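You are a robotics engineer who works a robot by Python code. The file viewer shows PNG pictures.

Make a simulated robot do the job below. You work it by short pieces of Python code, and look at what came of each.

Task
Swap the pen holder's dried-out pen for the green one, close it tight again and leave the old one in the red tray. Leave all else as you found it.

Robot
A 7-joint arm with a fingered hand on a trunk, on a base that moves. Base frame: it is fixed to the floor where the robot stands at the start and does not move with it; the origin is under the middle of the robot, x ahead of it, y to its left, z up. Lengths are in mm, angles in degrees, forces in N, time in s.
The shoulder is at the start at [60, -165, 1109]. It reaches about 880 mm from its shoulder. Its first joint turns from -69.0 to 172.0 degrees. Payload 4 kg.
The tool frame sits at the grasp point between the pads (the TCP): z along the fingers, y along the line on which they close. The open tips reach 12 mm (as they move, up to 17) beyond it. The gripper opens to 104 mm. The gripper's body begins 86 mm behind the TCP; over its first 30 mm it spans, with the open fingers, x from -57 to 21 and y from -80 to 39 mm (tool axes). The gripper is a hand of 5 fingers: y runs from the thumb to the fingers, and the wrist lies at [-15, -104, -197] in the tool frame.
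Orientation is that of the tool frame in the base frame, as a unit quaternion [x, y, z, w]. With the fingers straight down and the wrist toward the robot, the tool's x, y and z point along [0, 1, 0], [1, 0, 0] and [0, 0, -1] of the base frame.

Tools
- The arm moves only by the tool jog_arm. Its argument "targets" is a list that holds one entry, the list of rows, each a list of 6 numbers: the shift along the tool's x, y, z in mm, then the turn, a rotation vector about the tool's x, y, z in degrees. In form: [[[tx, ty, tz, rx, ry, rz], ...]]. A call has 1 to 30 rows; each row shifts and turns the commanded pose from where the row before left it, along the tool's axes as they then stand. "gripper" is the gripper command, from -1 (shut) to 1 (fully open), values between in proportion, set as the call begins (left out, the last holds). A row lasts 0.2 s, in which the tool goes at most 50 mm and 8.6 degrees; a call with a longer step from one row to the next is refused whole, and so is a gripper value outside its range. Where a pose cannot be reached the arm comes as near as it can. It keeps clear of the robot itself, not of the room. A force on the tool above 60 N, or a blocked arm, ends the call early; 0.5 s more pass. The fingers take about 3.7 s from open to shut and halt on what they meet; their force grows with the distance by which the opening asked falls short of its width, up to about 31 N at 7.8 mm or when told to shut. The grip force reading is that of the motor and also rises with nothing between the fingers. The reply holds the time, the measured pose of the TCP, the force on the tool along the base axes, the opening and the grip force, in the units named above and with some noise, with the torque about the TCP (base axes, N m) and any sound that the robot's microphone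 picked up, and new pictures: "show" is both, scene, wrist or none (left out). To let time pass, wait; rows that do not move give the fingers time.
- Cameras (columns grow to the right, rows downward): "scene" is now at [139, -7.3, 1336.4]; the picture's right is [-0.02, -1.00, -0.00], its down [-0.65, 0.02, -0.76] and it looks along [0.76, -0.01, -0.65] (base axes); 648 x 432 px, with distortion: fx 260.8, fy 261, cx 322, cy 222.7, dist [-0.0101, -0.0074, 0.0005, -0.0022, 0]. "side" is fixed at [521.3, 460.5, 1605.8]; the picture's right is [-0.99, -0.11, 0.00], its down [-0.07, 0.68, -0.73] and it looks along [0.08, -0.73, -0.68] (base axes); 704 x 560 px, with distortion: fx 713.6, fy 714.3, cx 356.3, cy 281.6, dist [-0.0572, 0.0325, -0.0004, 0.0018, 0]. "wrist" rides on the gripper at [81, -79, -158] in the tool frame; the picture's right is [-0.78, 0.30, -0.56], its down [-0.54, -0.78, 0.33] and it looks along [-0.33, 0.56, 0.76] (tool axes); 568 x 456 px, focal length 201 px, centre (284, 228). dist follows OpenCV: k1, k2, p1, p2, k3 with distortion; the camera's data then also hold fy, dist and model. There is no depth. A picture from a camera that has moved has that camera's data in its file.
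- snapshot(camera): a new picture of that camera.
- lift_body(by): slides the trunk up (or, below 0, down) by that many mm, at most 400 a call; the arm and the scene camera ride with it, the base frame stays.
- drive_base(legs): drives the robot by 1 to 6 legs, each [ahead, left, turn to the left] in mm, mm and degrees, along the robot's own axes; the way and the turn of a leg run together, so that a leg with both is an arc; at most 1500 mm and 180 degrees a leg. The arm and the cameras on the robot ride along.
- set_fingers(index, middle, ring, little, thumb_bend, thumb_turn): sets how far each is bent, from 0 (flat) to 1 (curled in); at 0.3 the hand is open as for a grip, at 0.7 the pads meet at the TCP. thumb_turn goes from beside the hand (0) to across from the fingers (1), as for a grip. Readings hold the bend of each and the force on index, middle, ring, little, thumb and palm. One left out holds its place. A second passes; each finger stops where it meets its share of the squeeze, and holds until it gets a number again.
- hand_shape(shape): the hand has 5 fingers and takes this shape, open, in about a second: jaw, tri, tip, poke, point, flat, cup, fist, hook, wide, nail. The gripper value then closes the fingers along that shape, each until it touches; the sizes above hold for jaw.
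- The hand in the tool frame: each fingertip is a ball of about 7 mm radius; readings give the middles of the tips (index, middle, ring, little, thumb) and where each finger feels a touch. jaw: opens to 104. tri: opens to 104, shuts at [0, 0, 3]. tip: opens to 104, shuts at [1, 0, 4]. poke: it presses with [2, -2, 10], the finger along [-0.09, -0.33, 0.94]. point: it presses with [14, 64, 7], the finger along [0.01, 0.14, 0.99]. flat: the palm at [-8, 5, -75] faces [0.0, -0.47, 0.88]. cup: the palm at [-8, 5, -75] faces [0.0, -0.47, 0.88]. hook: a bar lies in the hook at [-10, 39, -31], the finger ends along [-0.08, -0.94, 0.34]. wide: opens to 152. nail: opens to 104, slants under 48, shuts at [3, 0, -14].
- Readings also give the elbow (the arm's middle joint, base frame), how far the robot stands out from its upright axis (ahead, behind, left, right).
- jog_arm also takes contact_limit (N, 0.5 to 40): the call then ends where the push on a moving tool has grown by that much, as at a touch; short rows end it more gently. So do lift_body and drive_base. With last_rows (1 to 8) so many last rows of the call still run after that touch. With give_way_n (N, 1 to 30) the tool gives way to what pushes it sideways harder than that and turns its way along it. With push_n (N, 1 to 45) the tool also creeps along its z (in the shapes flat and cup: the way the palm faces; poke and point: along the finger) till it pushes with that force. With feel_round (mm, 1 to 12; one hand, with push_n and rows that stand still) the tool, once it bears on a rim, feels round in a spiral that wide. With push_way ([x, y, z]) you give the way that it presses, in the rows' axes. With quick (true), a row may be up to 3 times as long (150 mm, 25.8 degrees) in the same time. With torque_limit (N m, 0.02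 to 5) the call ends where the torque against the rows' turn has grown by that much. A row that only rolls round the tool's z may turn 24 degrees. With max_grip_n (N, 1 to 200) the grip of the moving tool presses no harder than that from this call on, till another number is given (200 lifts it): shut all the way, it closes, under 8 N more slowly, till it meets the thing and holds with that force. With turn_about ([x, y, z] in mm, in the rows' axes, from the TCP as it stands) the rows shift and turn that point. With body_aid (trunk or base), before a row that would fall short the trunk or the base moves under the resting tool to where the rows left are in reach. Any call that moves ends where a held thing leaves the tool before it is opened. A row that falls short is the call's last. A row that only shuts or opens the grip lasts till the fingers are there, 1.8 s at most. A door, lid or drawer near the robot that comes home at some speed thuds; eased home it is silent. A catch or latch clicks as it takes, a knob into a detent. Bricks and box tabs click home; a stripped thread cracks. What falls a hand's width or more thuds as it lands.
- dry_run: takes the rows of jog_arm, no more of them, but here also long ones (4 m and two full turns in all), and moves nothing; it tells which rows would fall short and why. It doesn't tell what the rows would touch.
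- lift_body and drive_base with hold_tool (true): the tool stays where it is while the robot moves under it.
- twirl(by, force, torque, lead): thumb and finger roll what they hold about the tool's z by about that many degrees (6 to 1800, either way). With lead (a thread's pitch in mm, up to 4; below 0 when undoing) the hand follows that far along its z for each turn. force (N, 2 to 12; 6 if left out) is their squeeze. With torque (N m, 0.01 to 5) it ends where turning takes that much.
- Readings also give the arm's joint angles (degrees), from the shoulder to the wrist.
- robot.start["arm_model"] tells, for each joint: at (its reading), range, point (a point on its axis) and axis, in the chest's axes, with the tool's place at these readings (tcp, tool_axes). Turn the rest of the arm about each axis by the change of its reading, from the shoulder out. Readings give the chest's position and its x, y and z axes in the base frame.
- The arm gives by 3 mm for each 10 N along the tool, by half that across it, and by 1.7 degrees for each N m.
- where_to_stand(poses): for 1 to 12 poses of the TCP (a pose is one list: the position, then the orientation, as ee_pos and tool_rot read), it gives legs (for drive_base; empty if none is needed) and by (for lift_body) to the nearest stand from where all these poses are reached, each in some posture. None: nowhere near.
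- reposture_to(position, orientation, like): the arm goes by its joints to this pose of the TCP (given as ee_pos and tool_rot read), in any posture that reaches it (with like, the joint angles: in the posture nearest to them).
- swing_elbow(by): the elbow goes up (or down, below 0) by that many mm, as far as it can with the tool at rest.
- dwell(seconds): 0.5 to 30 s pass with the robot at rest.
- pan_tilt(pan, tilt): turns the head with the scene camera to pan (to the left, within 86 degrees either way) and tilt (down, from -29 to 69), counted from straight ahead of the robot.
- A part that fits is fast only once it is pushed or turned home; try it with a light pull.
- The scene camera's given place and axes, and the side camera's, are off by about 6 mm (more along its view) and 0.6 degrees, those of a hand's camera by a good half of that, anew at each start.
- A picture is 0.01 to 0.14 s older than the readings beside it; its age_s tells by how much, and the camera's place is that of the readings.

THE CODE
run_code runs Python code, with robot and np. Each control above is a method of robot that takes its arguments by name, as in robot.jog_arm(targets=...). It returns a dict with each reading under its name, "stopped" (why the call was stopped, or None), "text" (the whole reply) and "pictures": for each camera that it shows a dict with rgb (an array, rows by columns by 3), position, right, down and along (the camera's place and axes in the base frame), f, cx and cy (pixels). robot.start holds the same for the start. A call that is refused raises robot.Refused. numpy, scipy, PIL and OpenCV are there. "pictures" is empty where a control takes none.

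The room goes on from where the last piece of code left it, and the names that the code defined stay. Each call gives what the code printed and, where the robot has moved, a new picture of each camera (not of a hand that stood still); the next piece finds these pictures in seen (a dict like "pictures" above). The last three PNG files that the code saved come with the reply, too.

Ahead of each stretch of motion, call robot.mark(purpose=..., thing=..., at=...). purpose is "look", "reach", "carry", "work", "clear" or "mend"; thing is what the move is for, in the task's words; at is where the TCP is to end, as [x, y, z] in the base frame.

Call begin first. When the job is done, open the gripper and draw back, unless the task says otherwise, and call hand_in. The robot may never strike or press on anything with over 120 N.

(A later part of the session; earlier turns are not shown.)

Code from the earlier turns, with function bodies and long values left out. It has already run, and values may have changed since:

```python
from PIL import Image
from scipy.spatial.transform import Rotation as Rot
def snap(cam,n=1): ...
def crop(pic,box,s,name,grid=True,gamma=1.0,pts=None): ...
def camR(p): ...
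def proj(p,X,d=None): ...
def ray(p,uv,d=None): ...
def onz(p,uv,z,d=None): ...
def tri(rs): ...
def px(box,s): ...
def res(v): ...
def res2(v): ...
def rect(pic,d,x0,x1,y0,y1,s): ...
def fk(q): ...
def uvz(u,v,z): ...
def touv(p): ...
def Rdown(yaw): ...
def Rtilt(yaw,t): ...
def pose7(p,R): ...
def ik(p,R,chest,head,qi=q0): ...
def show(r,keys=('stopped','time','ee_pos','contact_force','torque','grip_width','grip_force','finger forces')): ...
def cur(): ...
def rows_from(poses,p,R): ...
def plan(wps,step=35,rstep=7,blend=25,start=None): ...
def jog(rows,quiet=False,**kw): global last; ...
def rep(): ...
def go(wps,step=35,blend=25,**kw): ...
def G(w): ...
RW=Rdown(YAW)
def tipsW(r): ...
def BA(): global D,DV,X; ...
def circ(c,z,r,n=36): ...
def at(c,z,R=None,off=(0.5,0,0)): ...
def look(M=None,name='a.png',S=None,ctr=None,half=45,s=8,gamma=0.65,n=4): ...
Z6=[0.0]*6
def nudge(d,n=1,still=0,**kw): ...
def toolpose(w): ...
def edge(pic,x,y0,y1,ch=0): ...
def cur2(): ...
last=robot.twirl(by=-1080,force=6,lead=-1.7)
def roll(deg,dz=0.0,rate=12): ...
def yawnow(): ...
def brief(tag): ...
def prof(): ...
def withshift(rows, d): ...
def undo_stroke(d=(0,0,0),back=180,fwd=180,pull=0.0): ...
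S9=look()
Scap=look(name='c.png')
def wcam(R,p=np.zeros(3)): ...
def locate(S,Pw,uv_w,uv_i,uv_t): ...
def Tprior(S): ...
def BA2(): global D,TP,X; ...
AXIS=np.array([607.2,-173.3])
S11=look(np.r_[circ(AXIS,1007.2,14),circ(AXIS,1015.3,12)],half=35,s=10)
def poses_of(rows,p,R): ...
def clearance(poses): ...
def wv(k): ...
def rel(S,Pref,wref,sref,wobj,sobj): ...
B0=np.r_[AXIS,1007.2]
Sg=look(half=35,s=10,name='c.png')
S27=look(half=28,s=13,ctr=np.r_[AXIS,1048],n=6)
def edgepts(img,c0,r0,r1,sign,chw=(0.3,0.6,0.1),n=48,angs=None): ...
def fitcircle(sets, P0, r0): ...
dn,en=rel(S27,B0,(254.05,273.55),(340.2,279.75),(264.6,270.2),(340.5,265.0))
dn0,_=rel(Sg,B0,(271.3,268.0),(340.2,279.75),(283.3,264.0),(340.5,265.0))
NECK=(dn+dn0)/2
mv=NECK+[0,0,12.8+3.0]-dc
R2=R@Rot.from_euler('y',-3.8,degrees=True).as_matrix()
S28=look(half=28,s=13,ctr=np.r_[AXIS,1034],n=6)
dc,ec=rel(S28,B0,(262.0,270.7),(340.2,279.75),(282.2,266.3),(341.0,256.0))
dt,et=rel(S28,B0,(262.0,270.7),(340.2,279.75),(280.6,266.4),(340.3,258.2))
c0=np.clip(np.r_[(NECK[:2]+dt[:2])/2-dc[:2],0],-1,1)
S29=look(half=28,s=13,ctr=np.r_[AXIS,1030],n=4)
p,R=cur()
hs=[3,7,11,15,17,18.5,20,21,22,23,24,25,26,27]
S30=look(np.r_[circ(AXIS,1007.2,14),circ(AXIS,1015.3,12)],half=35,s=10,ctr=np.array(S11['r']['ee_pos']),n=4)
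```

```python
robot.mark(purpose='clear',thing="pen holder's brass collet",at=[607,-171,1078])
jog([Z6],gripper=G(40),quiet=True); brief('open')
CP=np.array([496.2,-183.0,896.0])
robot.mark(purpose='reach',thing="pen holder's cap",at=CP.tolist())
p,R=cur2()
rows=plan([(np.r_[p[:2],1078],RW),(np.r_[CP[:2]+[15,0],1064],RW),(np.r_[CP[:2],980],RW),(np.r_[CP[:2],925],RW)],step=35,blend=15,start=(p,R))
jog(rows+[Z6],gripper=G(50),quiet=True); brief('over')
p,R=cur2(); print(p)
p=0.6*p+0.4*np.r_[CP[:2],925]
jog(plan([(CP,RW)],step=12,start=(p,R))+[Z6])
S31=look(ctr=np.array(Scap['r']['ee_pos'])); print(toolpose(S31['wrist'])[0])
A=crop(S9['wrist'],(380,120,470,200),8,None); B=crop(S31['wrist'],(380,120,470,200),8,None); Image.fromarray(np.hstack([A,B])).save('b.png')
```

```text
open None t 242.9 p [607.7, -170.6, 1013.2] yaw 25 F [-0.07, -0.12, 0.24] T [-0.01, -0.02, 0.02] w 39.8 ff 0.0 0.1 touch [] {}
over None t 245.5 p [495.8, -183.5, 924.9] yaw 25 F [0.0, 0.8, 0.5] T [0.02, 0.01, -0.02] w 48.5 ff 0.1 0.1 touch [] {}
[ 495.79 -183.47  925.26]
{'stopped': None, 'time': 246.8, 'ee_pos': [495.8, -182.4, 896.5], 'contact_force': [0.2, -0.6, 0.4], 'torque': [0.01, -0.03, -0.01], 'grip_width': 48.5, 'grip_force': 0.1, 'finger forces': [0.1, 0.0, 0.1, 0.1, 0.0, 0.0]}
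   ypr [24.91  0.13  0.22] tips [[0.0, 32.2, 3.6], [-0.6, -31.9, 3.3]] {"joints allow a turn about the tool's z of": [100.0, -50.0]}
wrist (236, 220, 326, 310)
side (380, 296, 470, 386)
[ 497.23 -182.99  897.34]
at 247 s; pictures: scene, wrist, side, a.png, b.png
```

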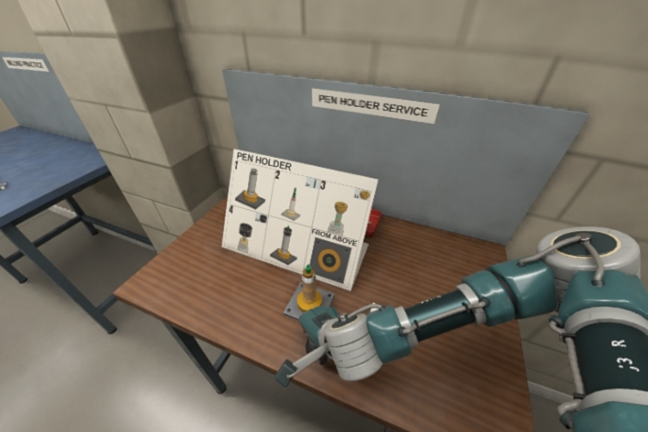

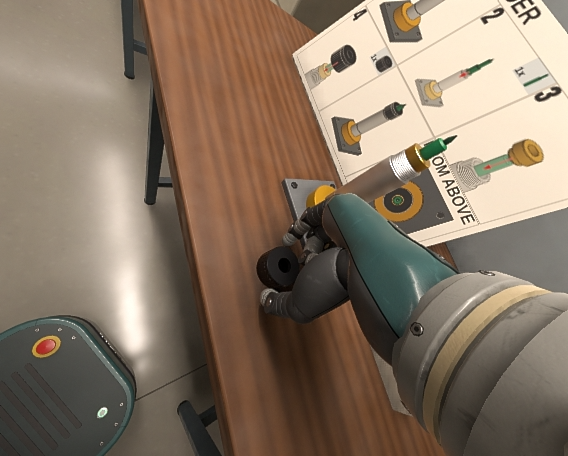

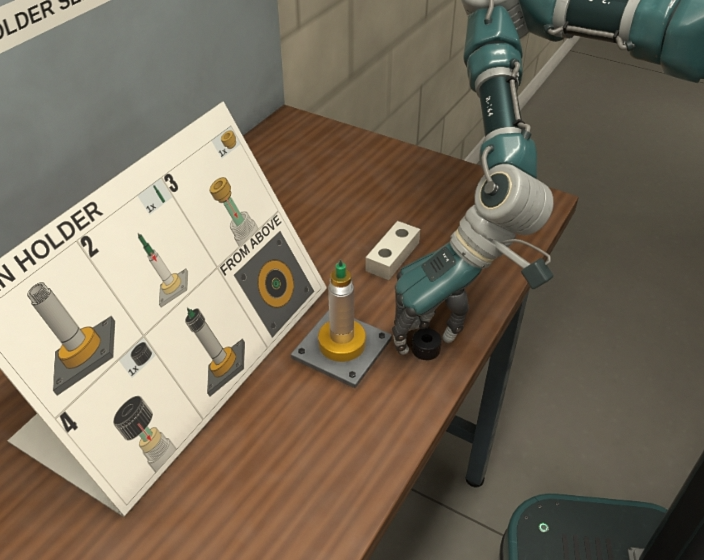

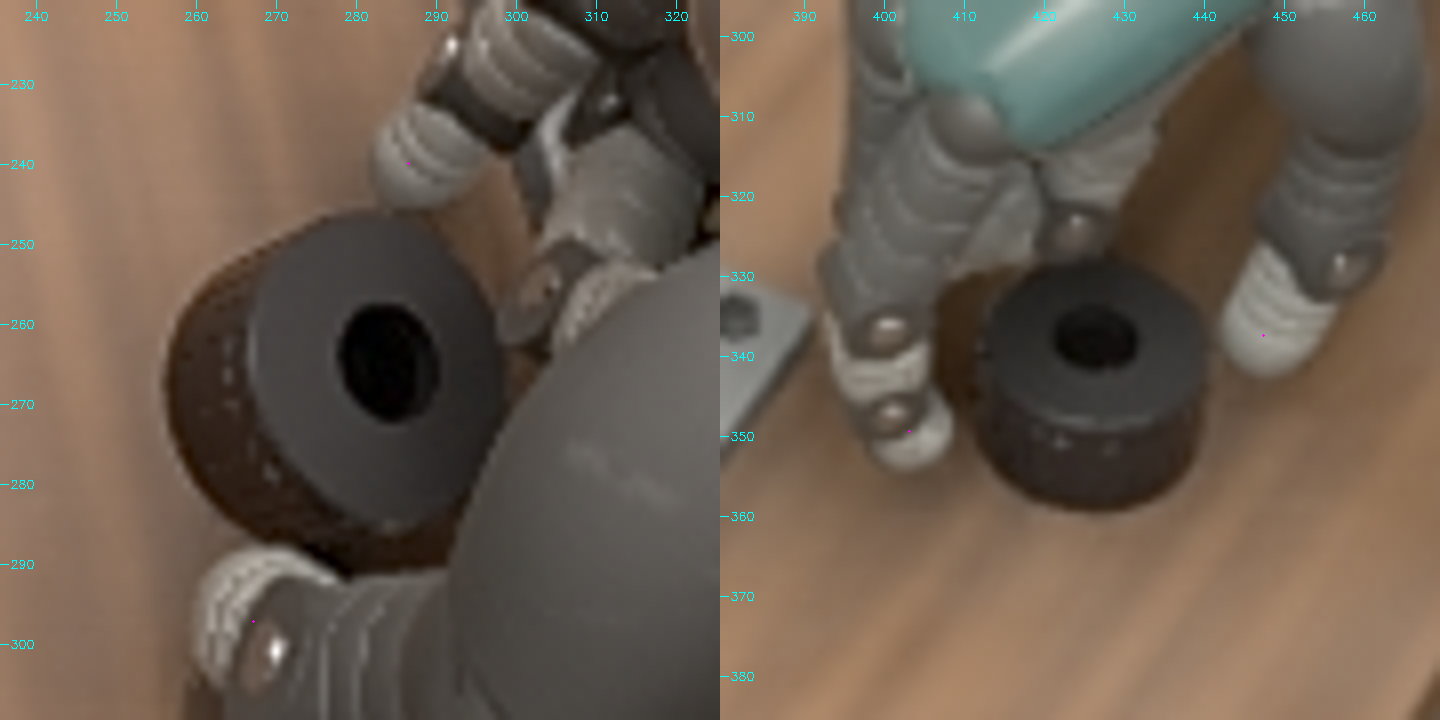

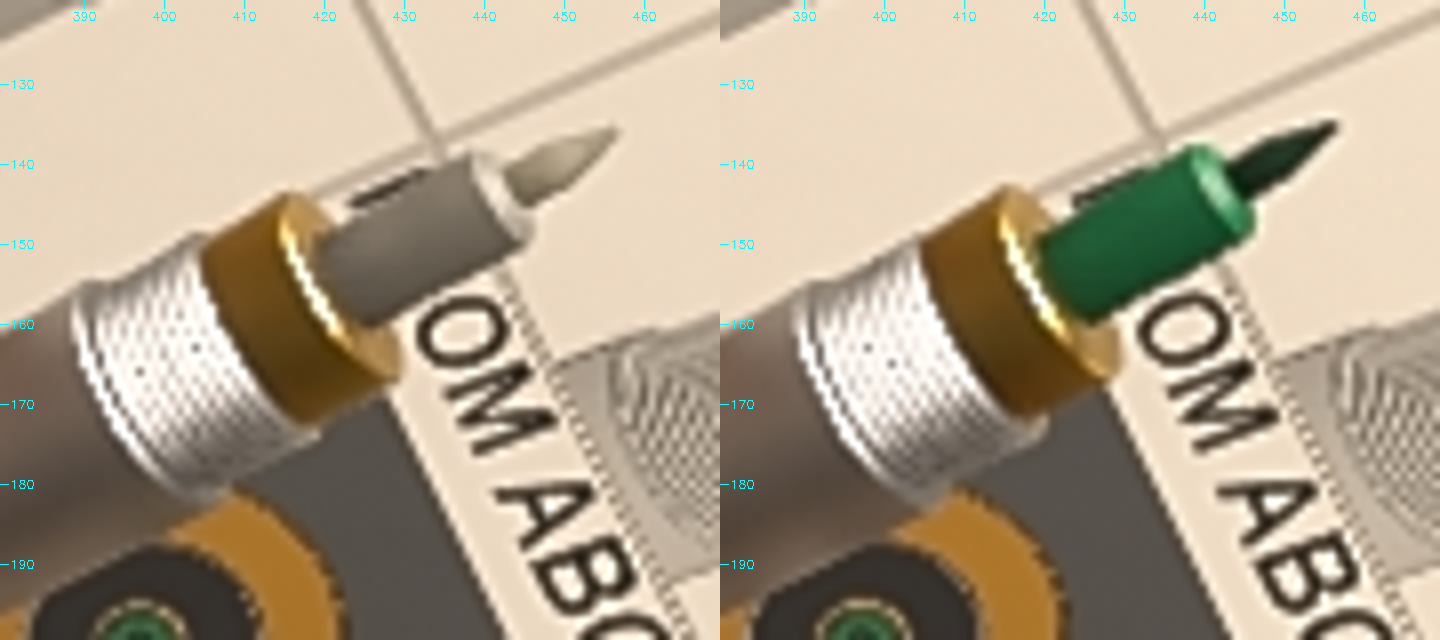

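```python
jog([[-0.8,-0.4,0.5,0,0,0]],gripper=G(43),quiet=True)
jog([Z6]*2,gripper=-1,max_grip_n=9,quiet=True); brief('grip')
S32=look(name='b.png')
tt=[t for t in last.get('touch',[]) if t is not None]
assert len(tt)==2 and 33<tt[0][1]-tt[1][1]<40
robot.mark(purpose='carry',thing="pen holder's cap",at=[607,-173,1020])
p,R=cur2()
rows=plan([(np.r_[p[:2],1010],RW),(np.r_[p[:2]+[30,3],1088],RW),(np.r_[AXIS,1088],RW),(np.r_[AXIS,1060],RW)],step=32,blend=18,start=(p,R))
jog(rows+[Z6]*3)
S33=look(half=36,s=10,ctr=np.r_[AXIS,1042],n=6); print(toolpose(S33['wrist'])[0])
```

```text
grip None t 249.0 p [495.5, -183.2, 896.5] yaw 25 F [0.0, -0.01, 0.21] T [0.02, -0.06, -0.02] w 32.5 ff 8.0 7.9 touch [[0.1, 16.4, 3.6], [0.0, -18.7, 3.4]] {}
wrist (234, 221, 324, 311)
side (381, 296, 471, 386)
{'stopped': None, 'time': 252.1, 'ee_pos': [605.1, -172.9, 1060.6], 'contact_force': [-0.4, 1.1, -0.7], 'torque': [-0.01, 0.01, 0.01], 'grip_width': 32.5, 'grip_force': 8.7, 'finger forces': [8.6, 0.1, 0.0, 0.0, 8.4, 0.0]}
   ypr [24.91  0.06 -0.1 ] tips [[-0.1, 21.4, 4.3], [1.5, -24.7, 2.9]] {'mean force': [-0.02, 0.16, -0.32], 'touch': [[0.5, 16.2, 3.9], None, None, None, [1.3, -19.3, 2.7]], "joints allow a turn about the tool's z of": [130.0, -200.0]}
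wrist (235, 231, 307, 303)
side (304, 222, 376, 294)
[ 606.03 -174.41 1061.02]
at 252 s; pictures: scene, wrist, side, b.png, a.png
```

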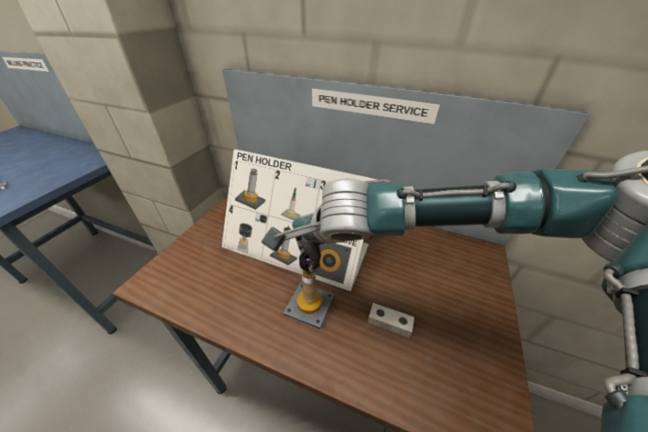

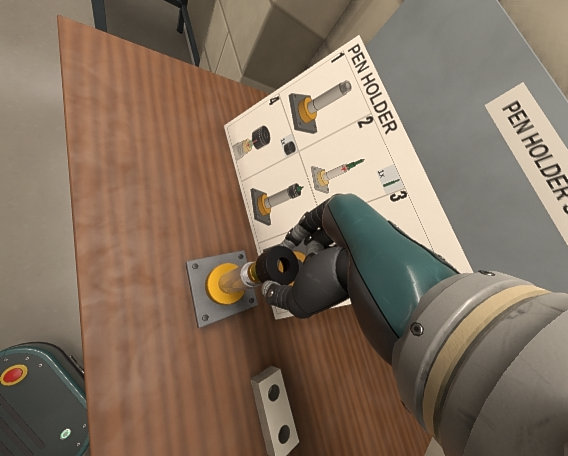

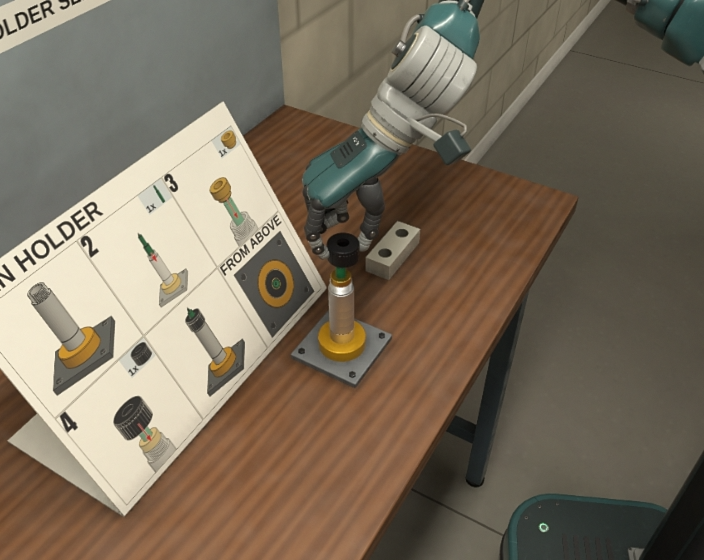

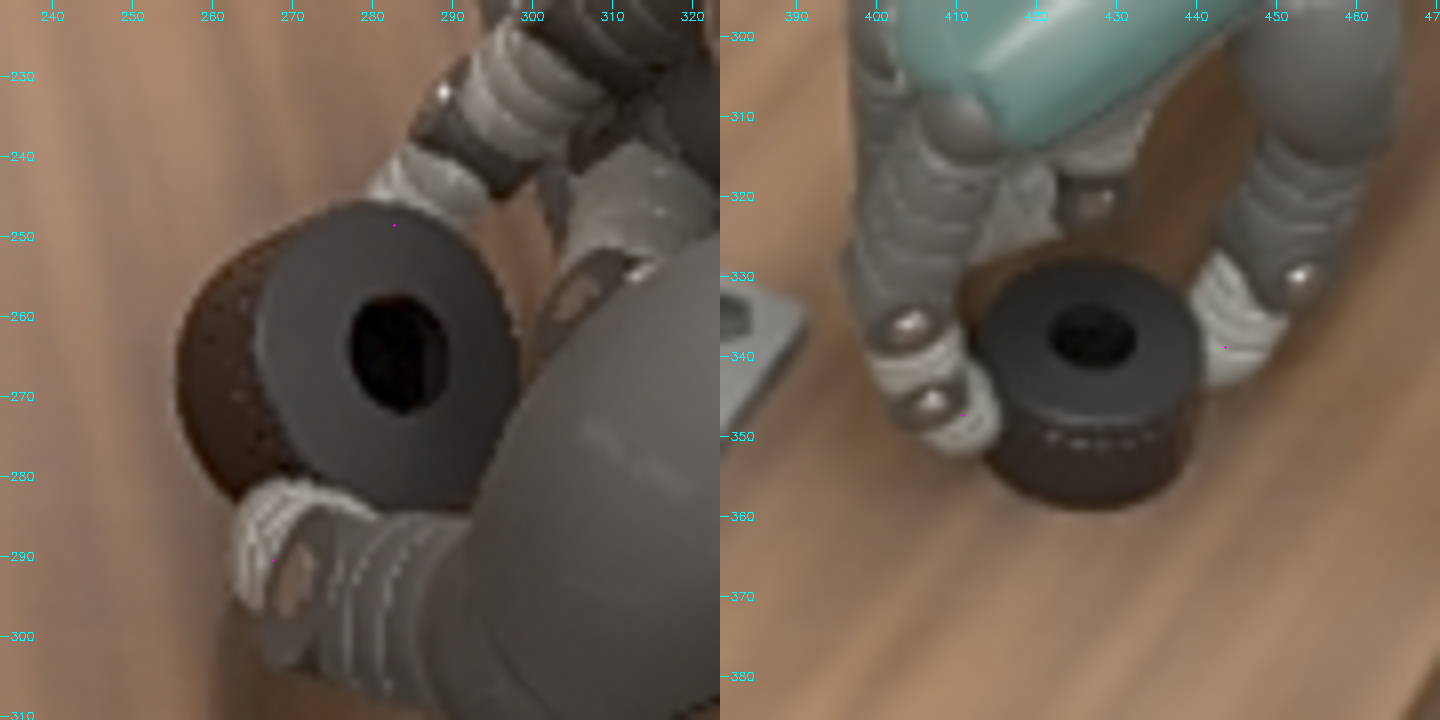

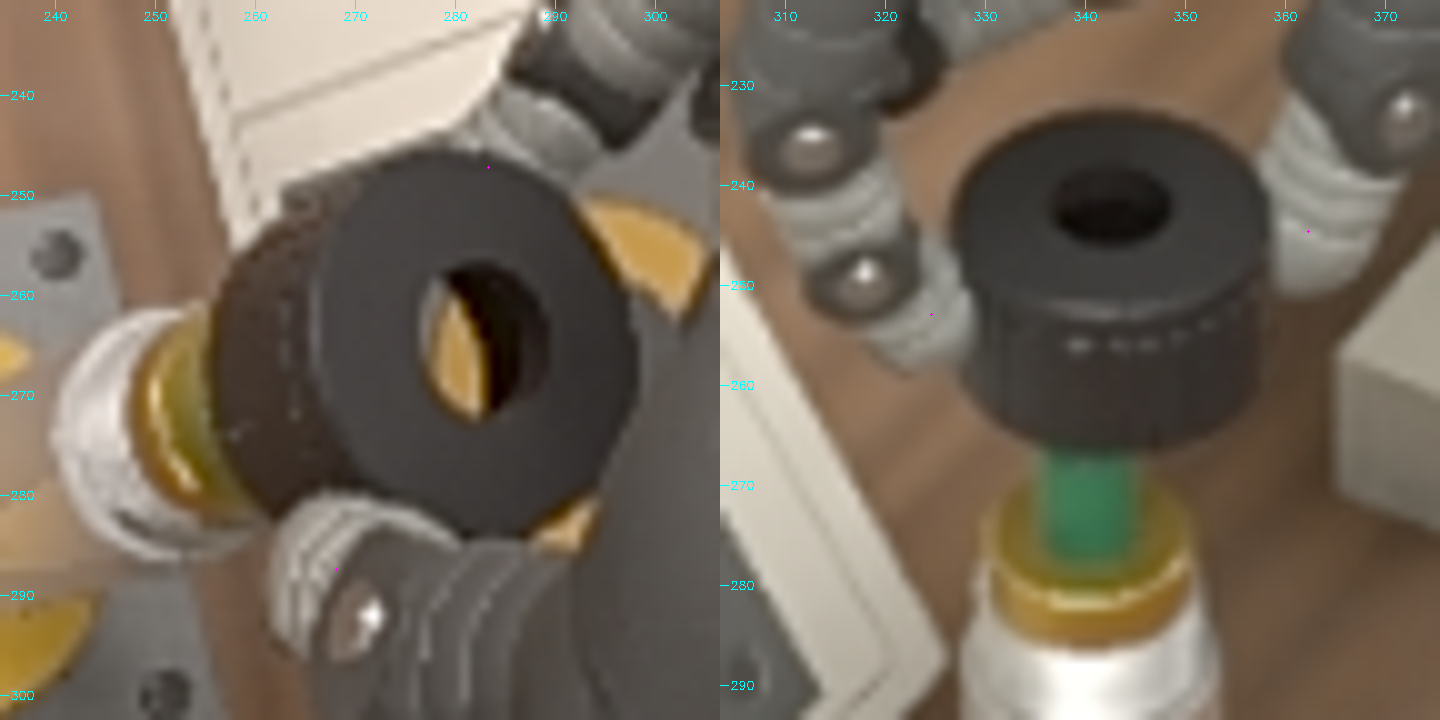

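```python
dc,ec=rel(S33,B0,(256.1,272.5),(340.2,279.75),(283.0,264.6),(342.6,242.0)); print('cap top',dc,ec)
c0=np.r_[-dc[:2],0]*0.9; ztop=1007.2+dc[2]
p,R=cur()
h1=ztop-1041.0
jog(rows_from([(p+c0*0.6+[0,0,-3],R),(p+c0+[0,0,-10],R),(p+c0+[0,0,-h1+6],R),(p+c0+[0,0,-h1],R)],p,R)+[Z6]*2)
S34=look(np.r_[circ(AXIS+[0.6,0.6],1041,18.2),circ(AXIS+[0.6,0.6],1019.5,18.4),circ(AXIS+[0.6,0.6],1041,7,16)],half=36,s=10,ctr=np.r_[AXIS,1025],n=6); print(toolpose(S34['wrist'])[0])
```

```text
cap top [-3.36 -0.37 60.44] 0.19158352145111907
{'stopped': None, 'time': 253.4, 'ee_pos': [607.1, -174.0, 1033.5], 'contact_force': [-0.4, -0.6, -1.3], 'torque': [-0.02, 0.02, -0.01], 'grip_width': 32.5, 'grip_force': 9.0, 'finger forces': [8.5, 0.0, 0.0, 0.0, 8.4, 0.0]}
   ypr [24.75  0.06 -0.1 ] tips [[0.1, 21.7, 4.0], [1.5, -24.7, 2.9]] {'mean force': [0.04, 0.35, -0.22], 'touch': [[0.0, 17.3, 3.7], None, None, None, [0.3, -18.2, 3.5]], "joints allow a turn about the tool's z of": [130.0, -200.0]}
wrist (239, 231, 311, 303)
side (305, 232, 377, 304)
[ 608.52 -172.98 1034.45]
at 253 s; pictures: scene, wrist, side, a.png
```

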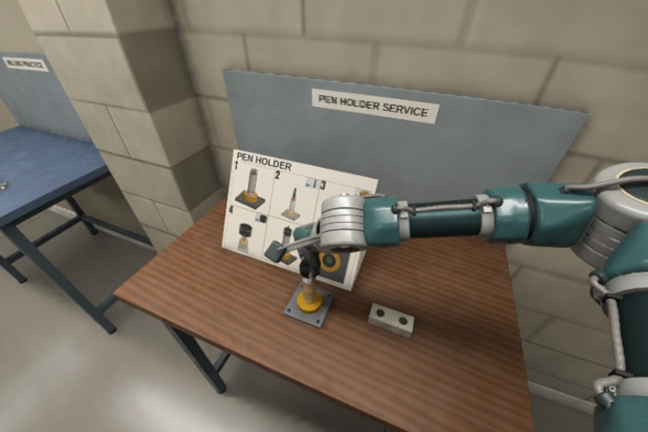

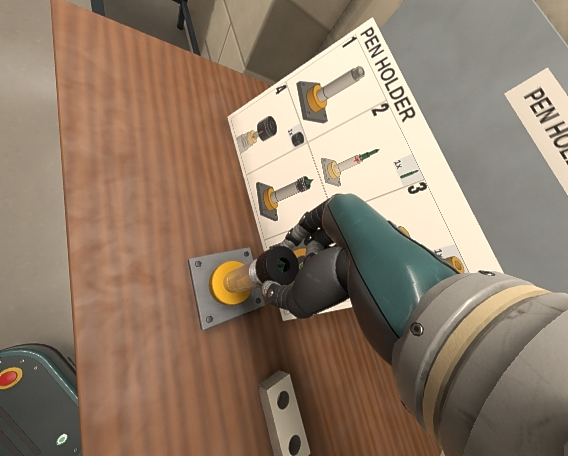

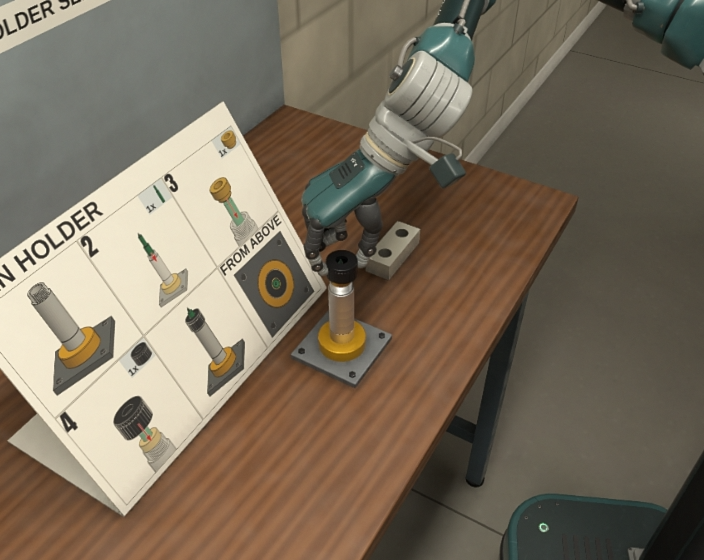

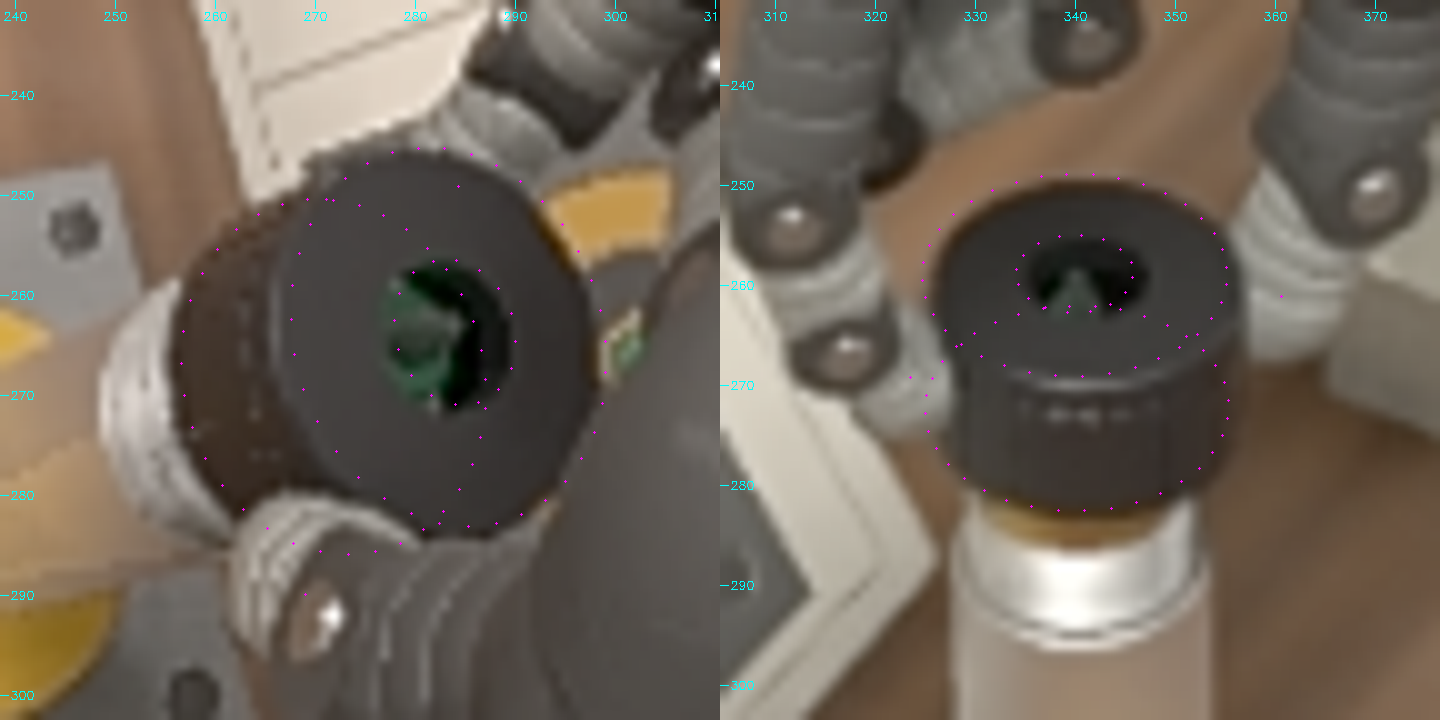

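```python
dc,ec=rel(S34,np.r_[AXIS,1041.5],(285.2,263.0),(339.8,258.2),(283.0,264.6),(341.3,259.1)); print('cap top',dc,ec)
c0=np.clip(np.r_[-dc[:2],0]*0.8,-1.3,1.3)
p,R=cur()
jog(rows_from([(p+c0+[0,0,-h],R) for h in (0.5,3,5.5,8,9.5,10.5,11.5,12.3,13.1,13.9,14.7,15.5,16.3)],p,R),contact_limit=3.0)
S35=look(np.r_[circ(AXIS+[0.6,0.6],1026.8,18.2),circ(AXIS+[0.6,0.6],1005.3,18.4),circ(AXIS+[0.6,0.6],1026.8,7,16)],half=36,s=10,ctr=np.r_[AXIS,1018],n=6); print(toolpose(S35['wrist'])[0])
_=prof()
```

```text
cap top [-1.9  -0.08 -1.51] 0.18612825329651767
{'stopped': "stopped in row 10: the force on the tool changed by as much as was asked; the commanded pose now lies on the row's line, as far along as the tool got", 'time': 255.9, 'ee_pos': [610.5, -173.6, 1023.7], 'contact_force': [0.0, 0.3, 0.3], 'torque': [0.0, 0.02, -0.01], 'grip_width': 31.0, 'grip_force': 8.9, 'finger forces': [7.6, 0.0, 0.1, 0.0, 7.5, 0.0]}
   ypr [24.75  0.06 -0.1 ] tips [[0.1, 21.7, 4.0], [0.7, -24.2, 3.2]] {'touch': [[-0.7, 16.9, 4.0], None, None, None, [-0.5, -18.9, 3.5]], "joints allow a turn about the tool's z of": [130.0, -200.0], 'stopped in row 10': "the force on the tool changed by as much as was asked; the commanded pose now lies on the row's line, as far along as the tool got"}
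wrist (238, 231, 310, 303)
side (305, 237, 377, 309)
[ 611.4  -175.07 1023.67]
[ 47  52  53  64  97 120 112  55  30  29  28  28  28  34  56  22  27  44  21  19  20  20  21  21  20  20  15  60 175 199 233 247 207 117 194  99  89]
at 256 s; pictures: scene, wrist, side, a.png
```

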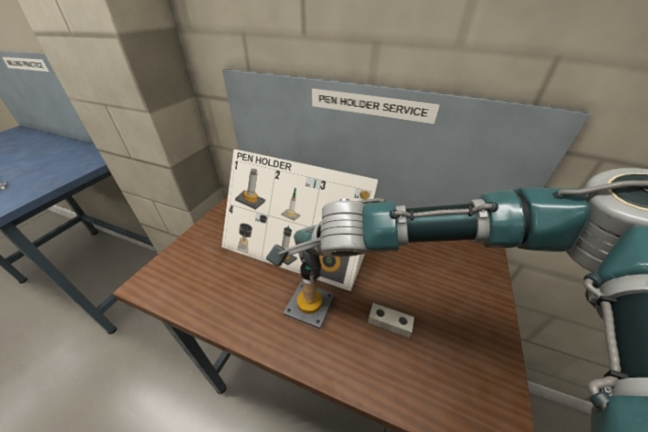

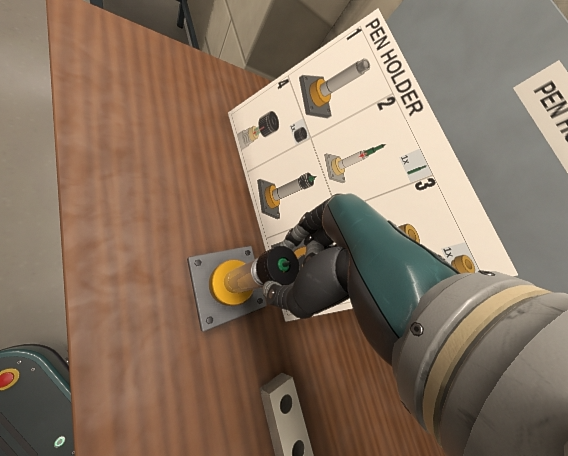

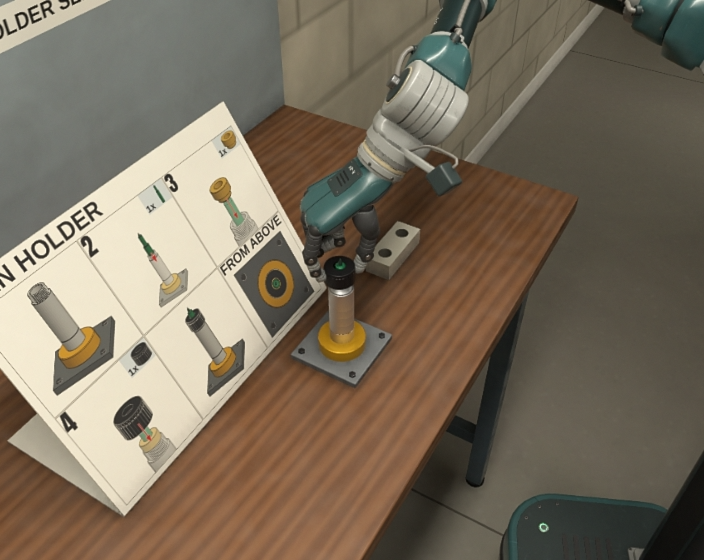

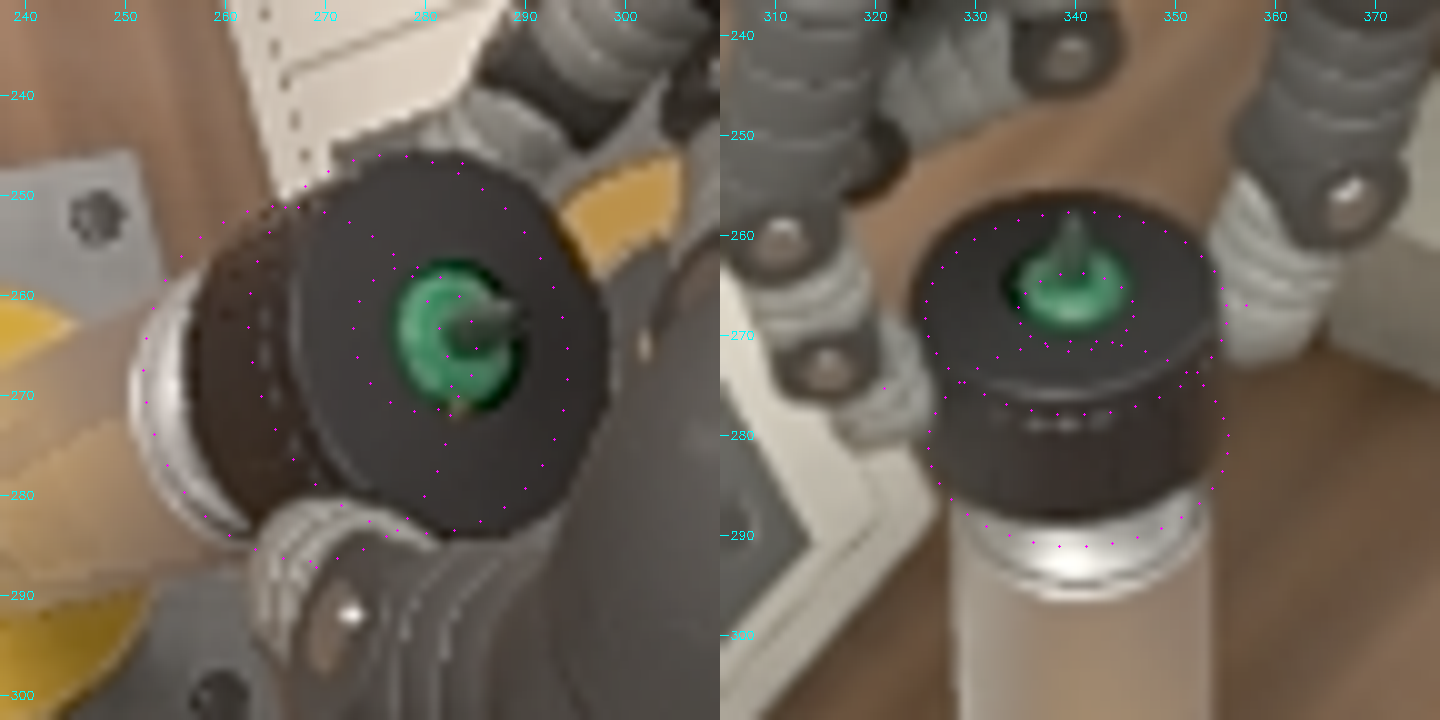

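```python
dc,ec=rel(S35,np.r_[AXIS,1031.5],(283.2,264.0),(339.7,265.0),(283.2,264.3),(339.0,265.2)); print('cap top',dc,ec)
c0=np.array([-1.4,0.3,0])
p,R=cur()
jog(rows_from([(p+c0+[0,0,-h],R) for h in (0.0,0.8,1.6,2.4,3.2,4.0,4.8,5.6,6.4)],p,R),contact_limit=4.0)
CM=np.r_[circ(AXIS+[0.6,0.6],1026.8,18.2),circ(AXIS+[0.6,0.6],1005.3,18.4),circ(AXIS+[0.6,0.6],1026.8,7,16)]
S36=look(CM,half=36,s=10,ctr=np.r_[AXIS,1018],n=6); print(toolpose(S36['wrist'])[0])
_=prof()
```

```text
cap top [ 0.81 -0.63 -1.17] 0.20556021054078125
{'stopped': "stopped in row 9: the force on the tool changed by as much as was asked; the commanded pose now lies on the row's line, as far along as the tool got", 'time': 258.3, 'ee_pos': [608.8, -172.2, 1019.4], 'contact_force': [-0.5, -0.4, 1.4], 'torque': [-0.01, -0.02, -0.01], 'grip_width': 32.0, 'grip_force': 9.3, 'finger forces': [7.8, 0.0, 0.1, 0.0, 8.3, 0.1]}
   ypr [24.91  0.06 -0.1 ] tips [[0.1, 21.7, 4.0], [0.0, -23.6, 2.1]] {'touch': [[-0.1, 16.4, 4.1], None, None, None, [0.0, -18.5, 2.0]], "joints allow a turn about the tool's z of": [130.0, -210.0], 'stopped in row 9': "the force on the tool changed by as much as was asked; the commanded pose now lies on the row's line, as far along as the tool got"}
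wrist (243, 231, 315, 303)
side (305, 237, 377, 309)
[ 608.83 -172.02 1020.31]
[ 46  49  50  57  82 120 127  73  61  57  41  30  28  28  28  31  61  29  21  35  35  22  21  21  21  21  21  21  17  59 174 240 191 112 184  98  88]
at 258 s; pictures: scene, wrist, side, a.png
```

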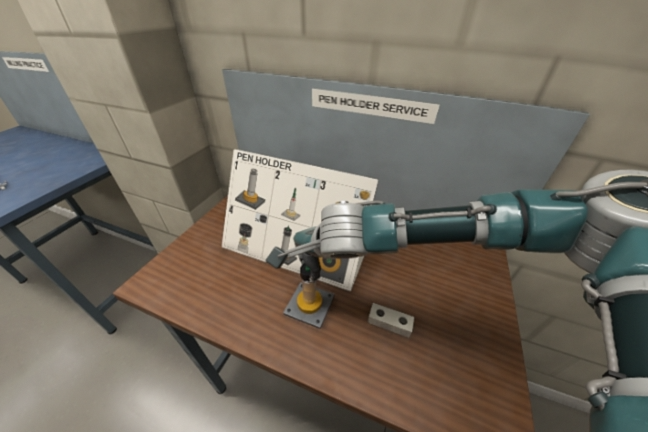

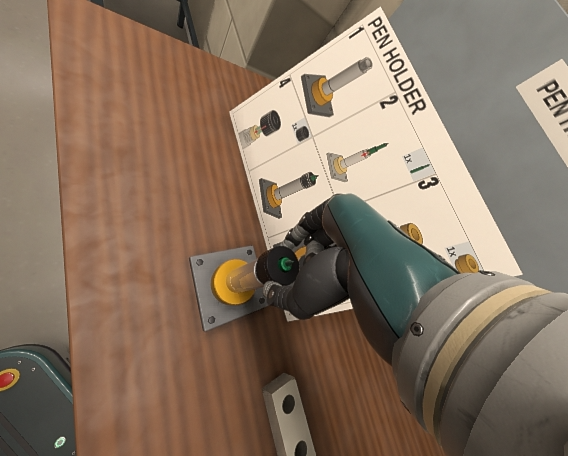

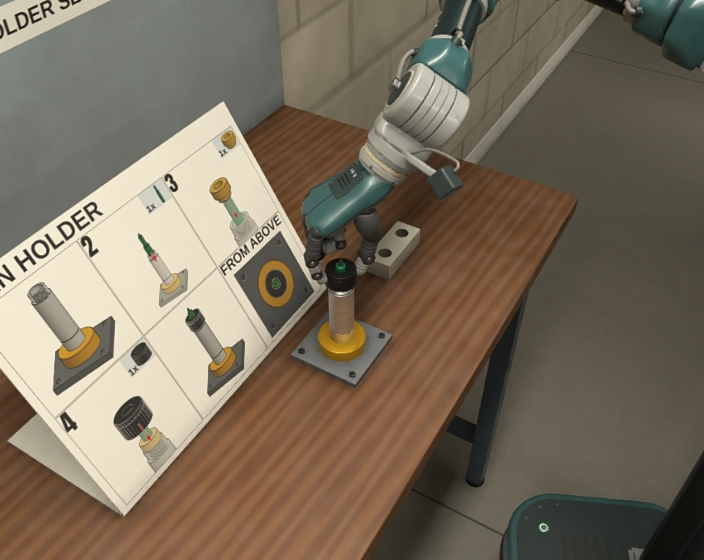

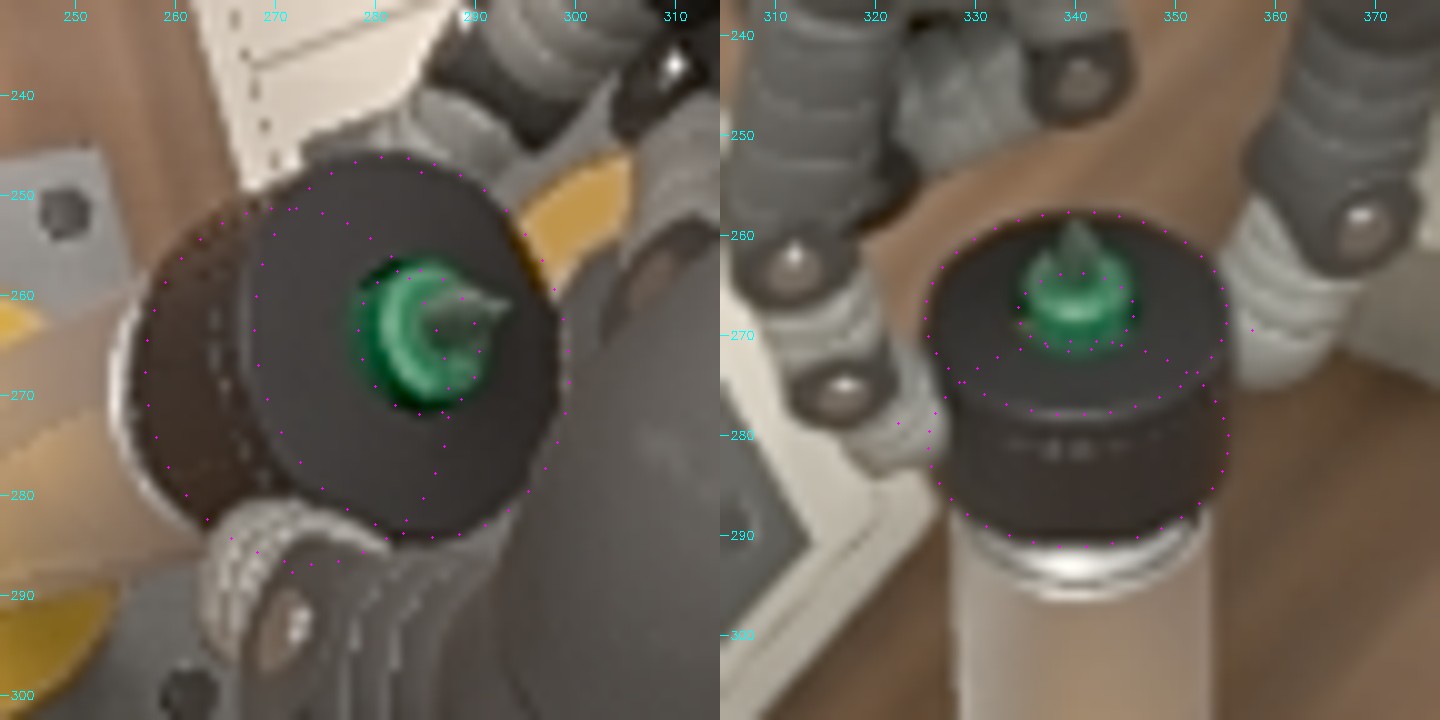

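```python
robot.mark(purpose='work',thing="pen holder's cap (screw tight)",at=[607,-173,1014])
jog(roll(-110,0.0,rate=11),turn_about=[0,-1.05,0],push_n=2.5,torque_limit=0.3,quiet=True); brief('back-turn'); _=prof()
jog(roll(175,0.7,rate=11),turn_about=[0,-1.05,0],push_n=3,torque_limit=0.25,quiet=True); brief('turn'); _=prof()
S37=look(CM,half=36,s=10,ctr=np.r_[AXIS,1018],n=4); print(toolpose(S37['wrist'])[0])
```

```text
back-turn stopped in row 6: the torque grew by the amount asked; the commanded pose is now the measured one t 260.6 p [601.5, -170.2, 1019.1] yaw 71 F [-9.3, 1.7, 3.1] T [-0.01, 0.03, -0.15] w 30.6 ff 5.5 11.6 touch [[-2.0, 15.9, 3.3], [1.7, -19.3, 1.3]] {'stopped in row 6': 'the torque grew by the amount asked; the commanded pose is now the measured one'}
[ 54  55  61  68  57  53  50  46  44  48  45  49  64  56  44  44  43  50  62  79  69  58  53  77  86  74  73  69  69  71  96 132 121  68 136  89  85]
turn None t 264.6 p [609.0, -173.5, 1018.7] yaw -104 F [14.1, -2.6, 3.8] T [0.07, -0.08, -0.01] w 31.4 ff 9.4 10.8 touch [[-0.1, 16.9, 3.7], [0.8, -18.4, 3.5]] {}
[ 23  23  24  27  38  47  45  26  24  22  15   7   6   6   6   7  19  17  10  18  24  14  12  12  13  13  13  14  10  29 120 227 181  88 175  89  80]
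wrist (246, 229, 318, 301)
side (305, 237, 377, 309)
[ 609.27 -173.31 1018.47]
at 265 s; pictures: scene, wrist, side, a.png
```

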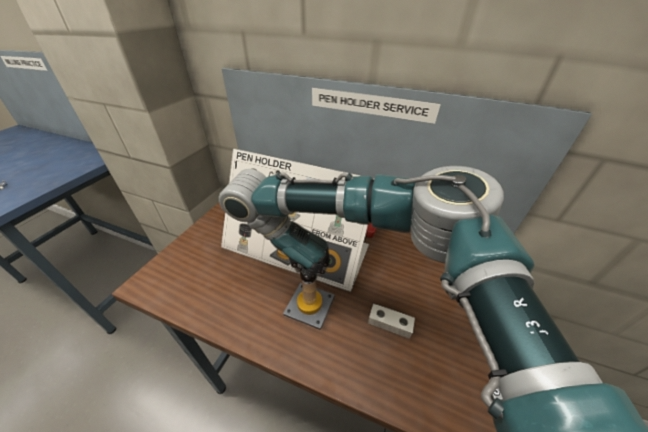

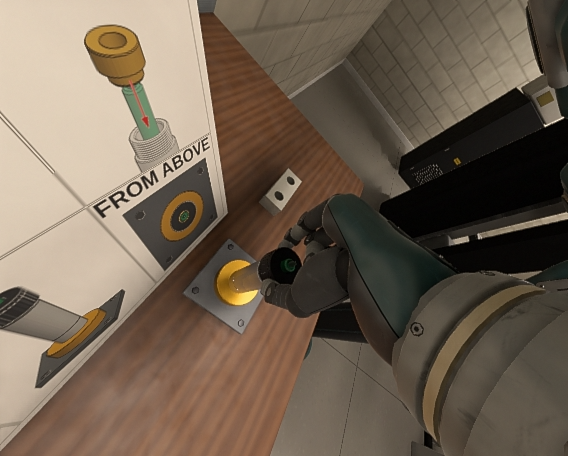

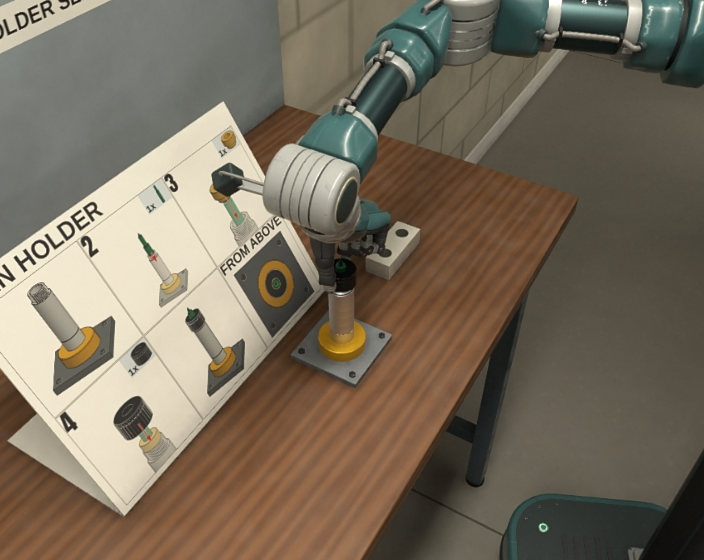

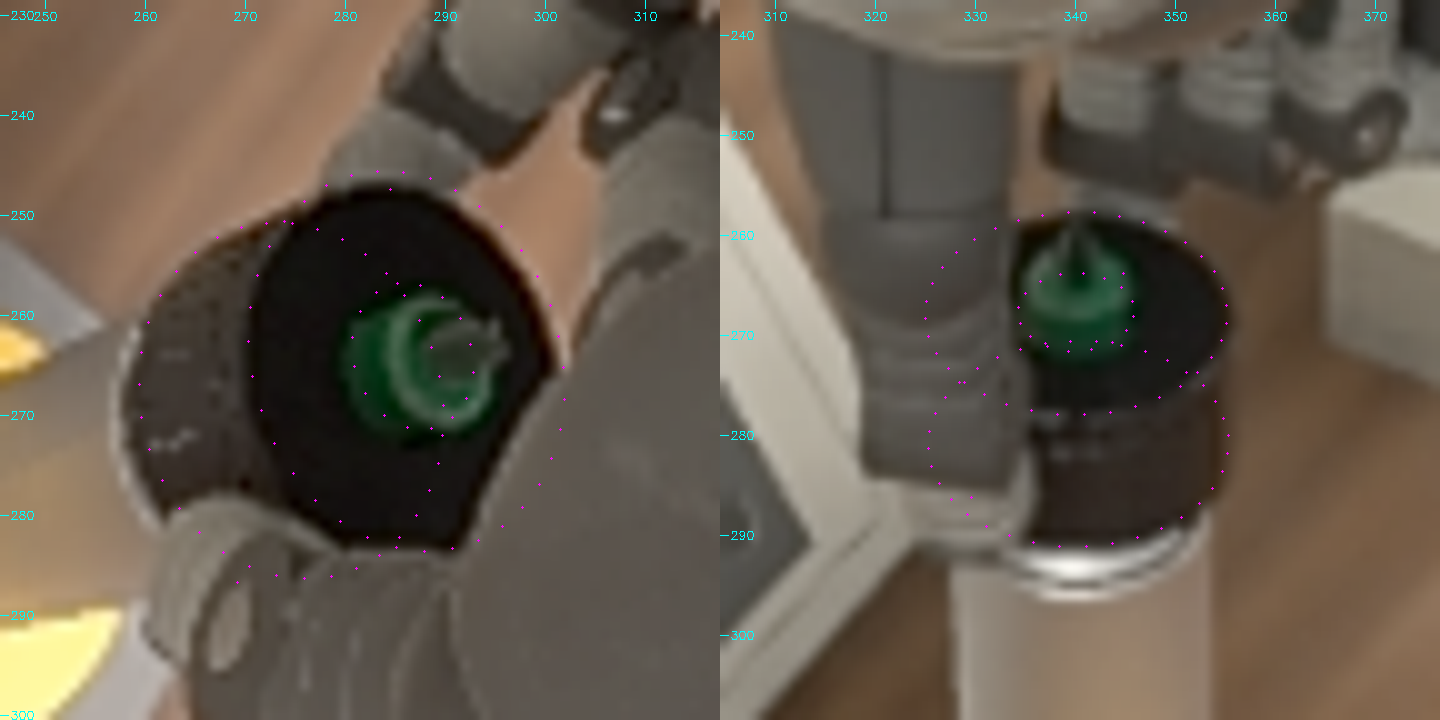

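```python
nudge([3.0,-0.6,0],still=2,quiet=True); brief('relieve'); rep(); _=prof()
S38=look(CM,half=36,s=10,ctr=np.r_[AXIS,1018],n=4); print(toolpose(S38['wrist'])[0],last['joint angles'],last['chest position'])
```

```text
relieve None t 265.2 p [610.4, -175.0, 1018.0] yaw -104 F [8.3, -3.62, 0.04] T [-0.02, -0.05, -0.04] w 31.1 ff 8.6 8.9 touch [[0.0, 16.4, 4.2], [0.5, -19.3, 3.4]] {}
{'stopped': None, 'time': 265.2, 'ee_pos': [610.4, -175.0, 1018.0], 'contact_force': [6.3, -1.4, 0.6], 'torque': [-0.02, -0.05, -0.04], 'grip_width': 31.1, 'grip_force': 9.2, 'finger forces': [8.6, 0.1, 0.0, 0.0, 8.9, 0.0]}
   ypr [-104.36   -0.26    0.2 ] tips [[1.5, 22.1, 3.5], [2.0, -23.7, 3.2]] {'mean force': [8.3, -3.62, 0.04], 'touch': [[0.0, 16.4, 4.2], None, None, None, [0.5, -19.3, 3.4]], "joints allow a turn about the tool's z of": [0.0, -150.0]}
[ 23  24  25  28  40  51  50  29  25  25  17   8   6   6   6   7  19  18  11  19  26  13  12  12  12  12  13  13  11  27 114 216 176  86 169  89  80]
wrist (248, 230, 320, 302)
side (305, 237, 377, 309)
[ 610.42 -173.72 1017.83] [103.6, 1.9, -116.4, 76.1, 104.9, -105.5, 171.7] [93.8, -180.7, 1253.2]
at 265 s; pictures: scene, wrist, side, a.png
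```

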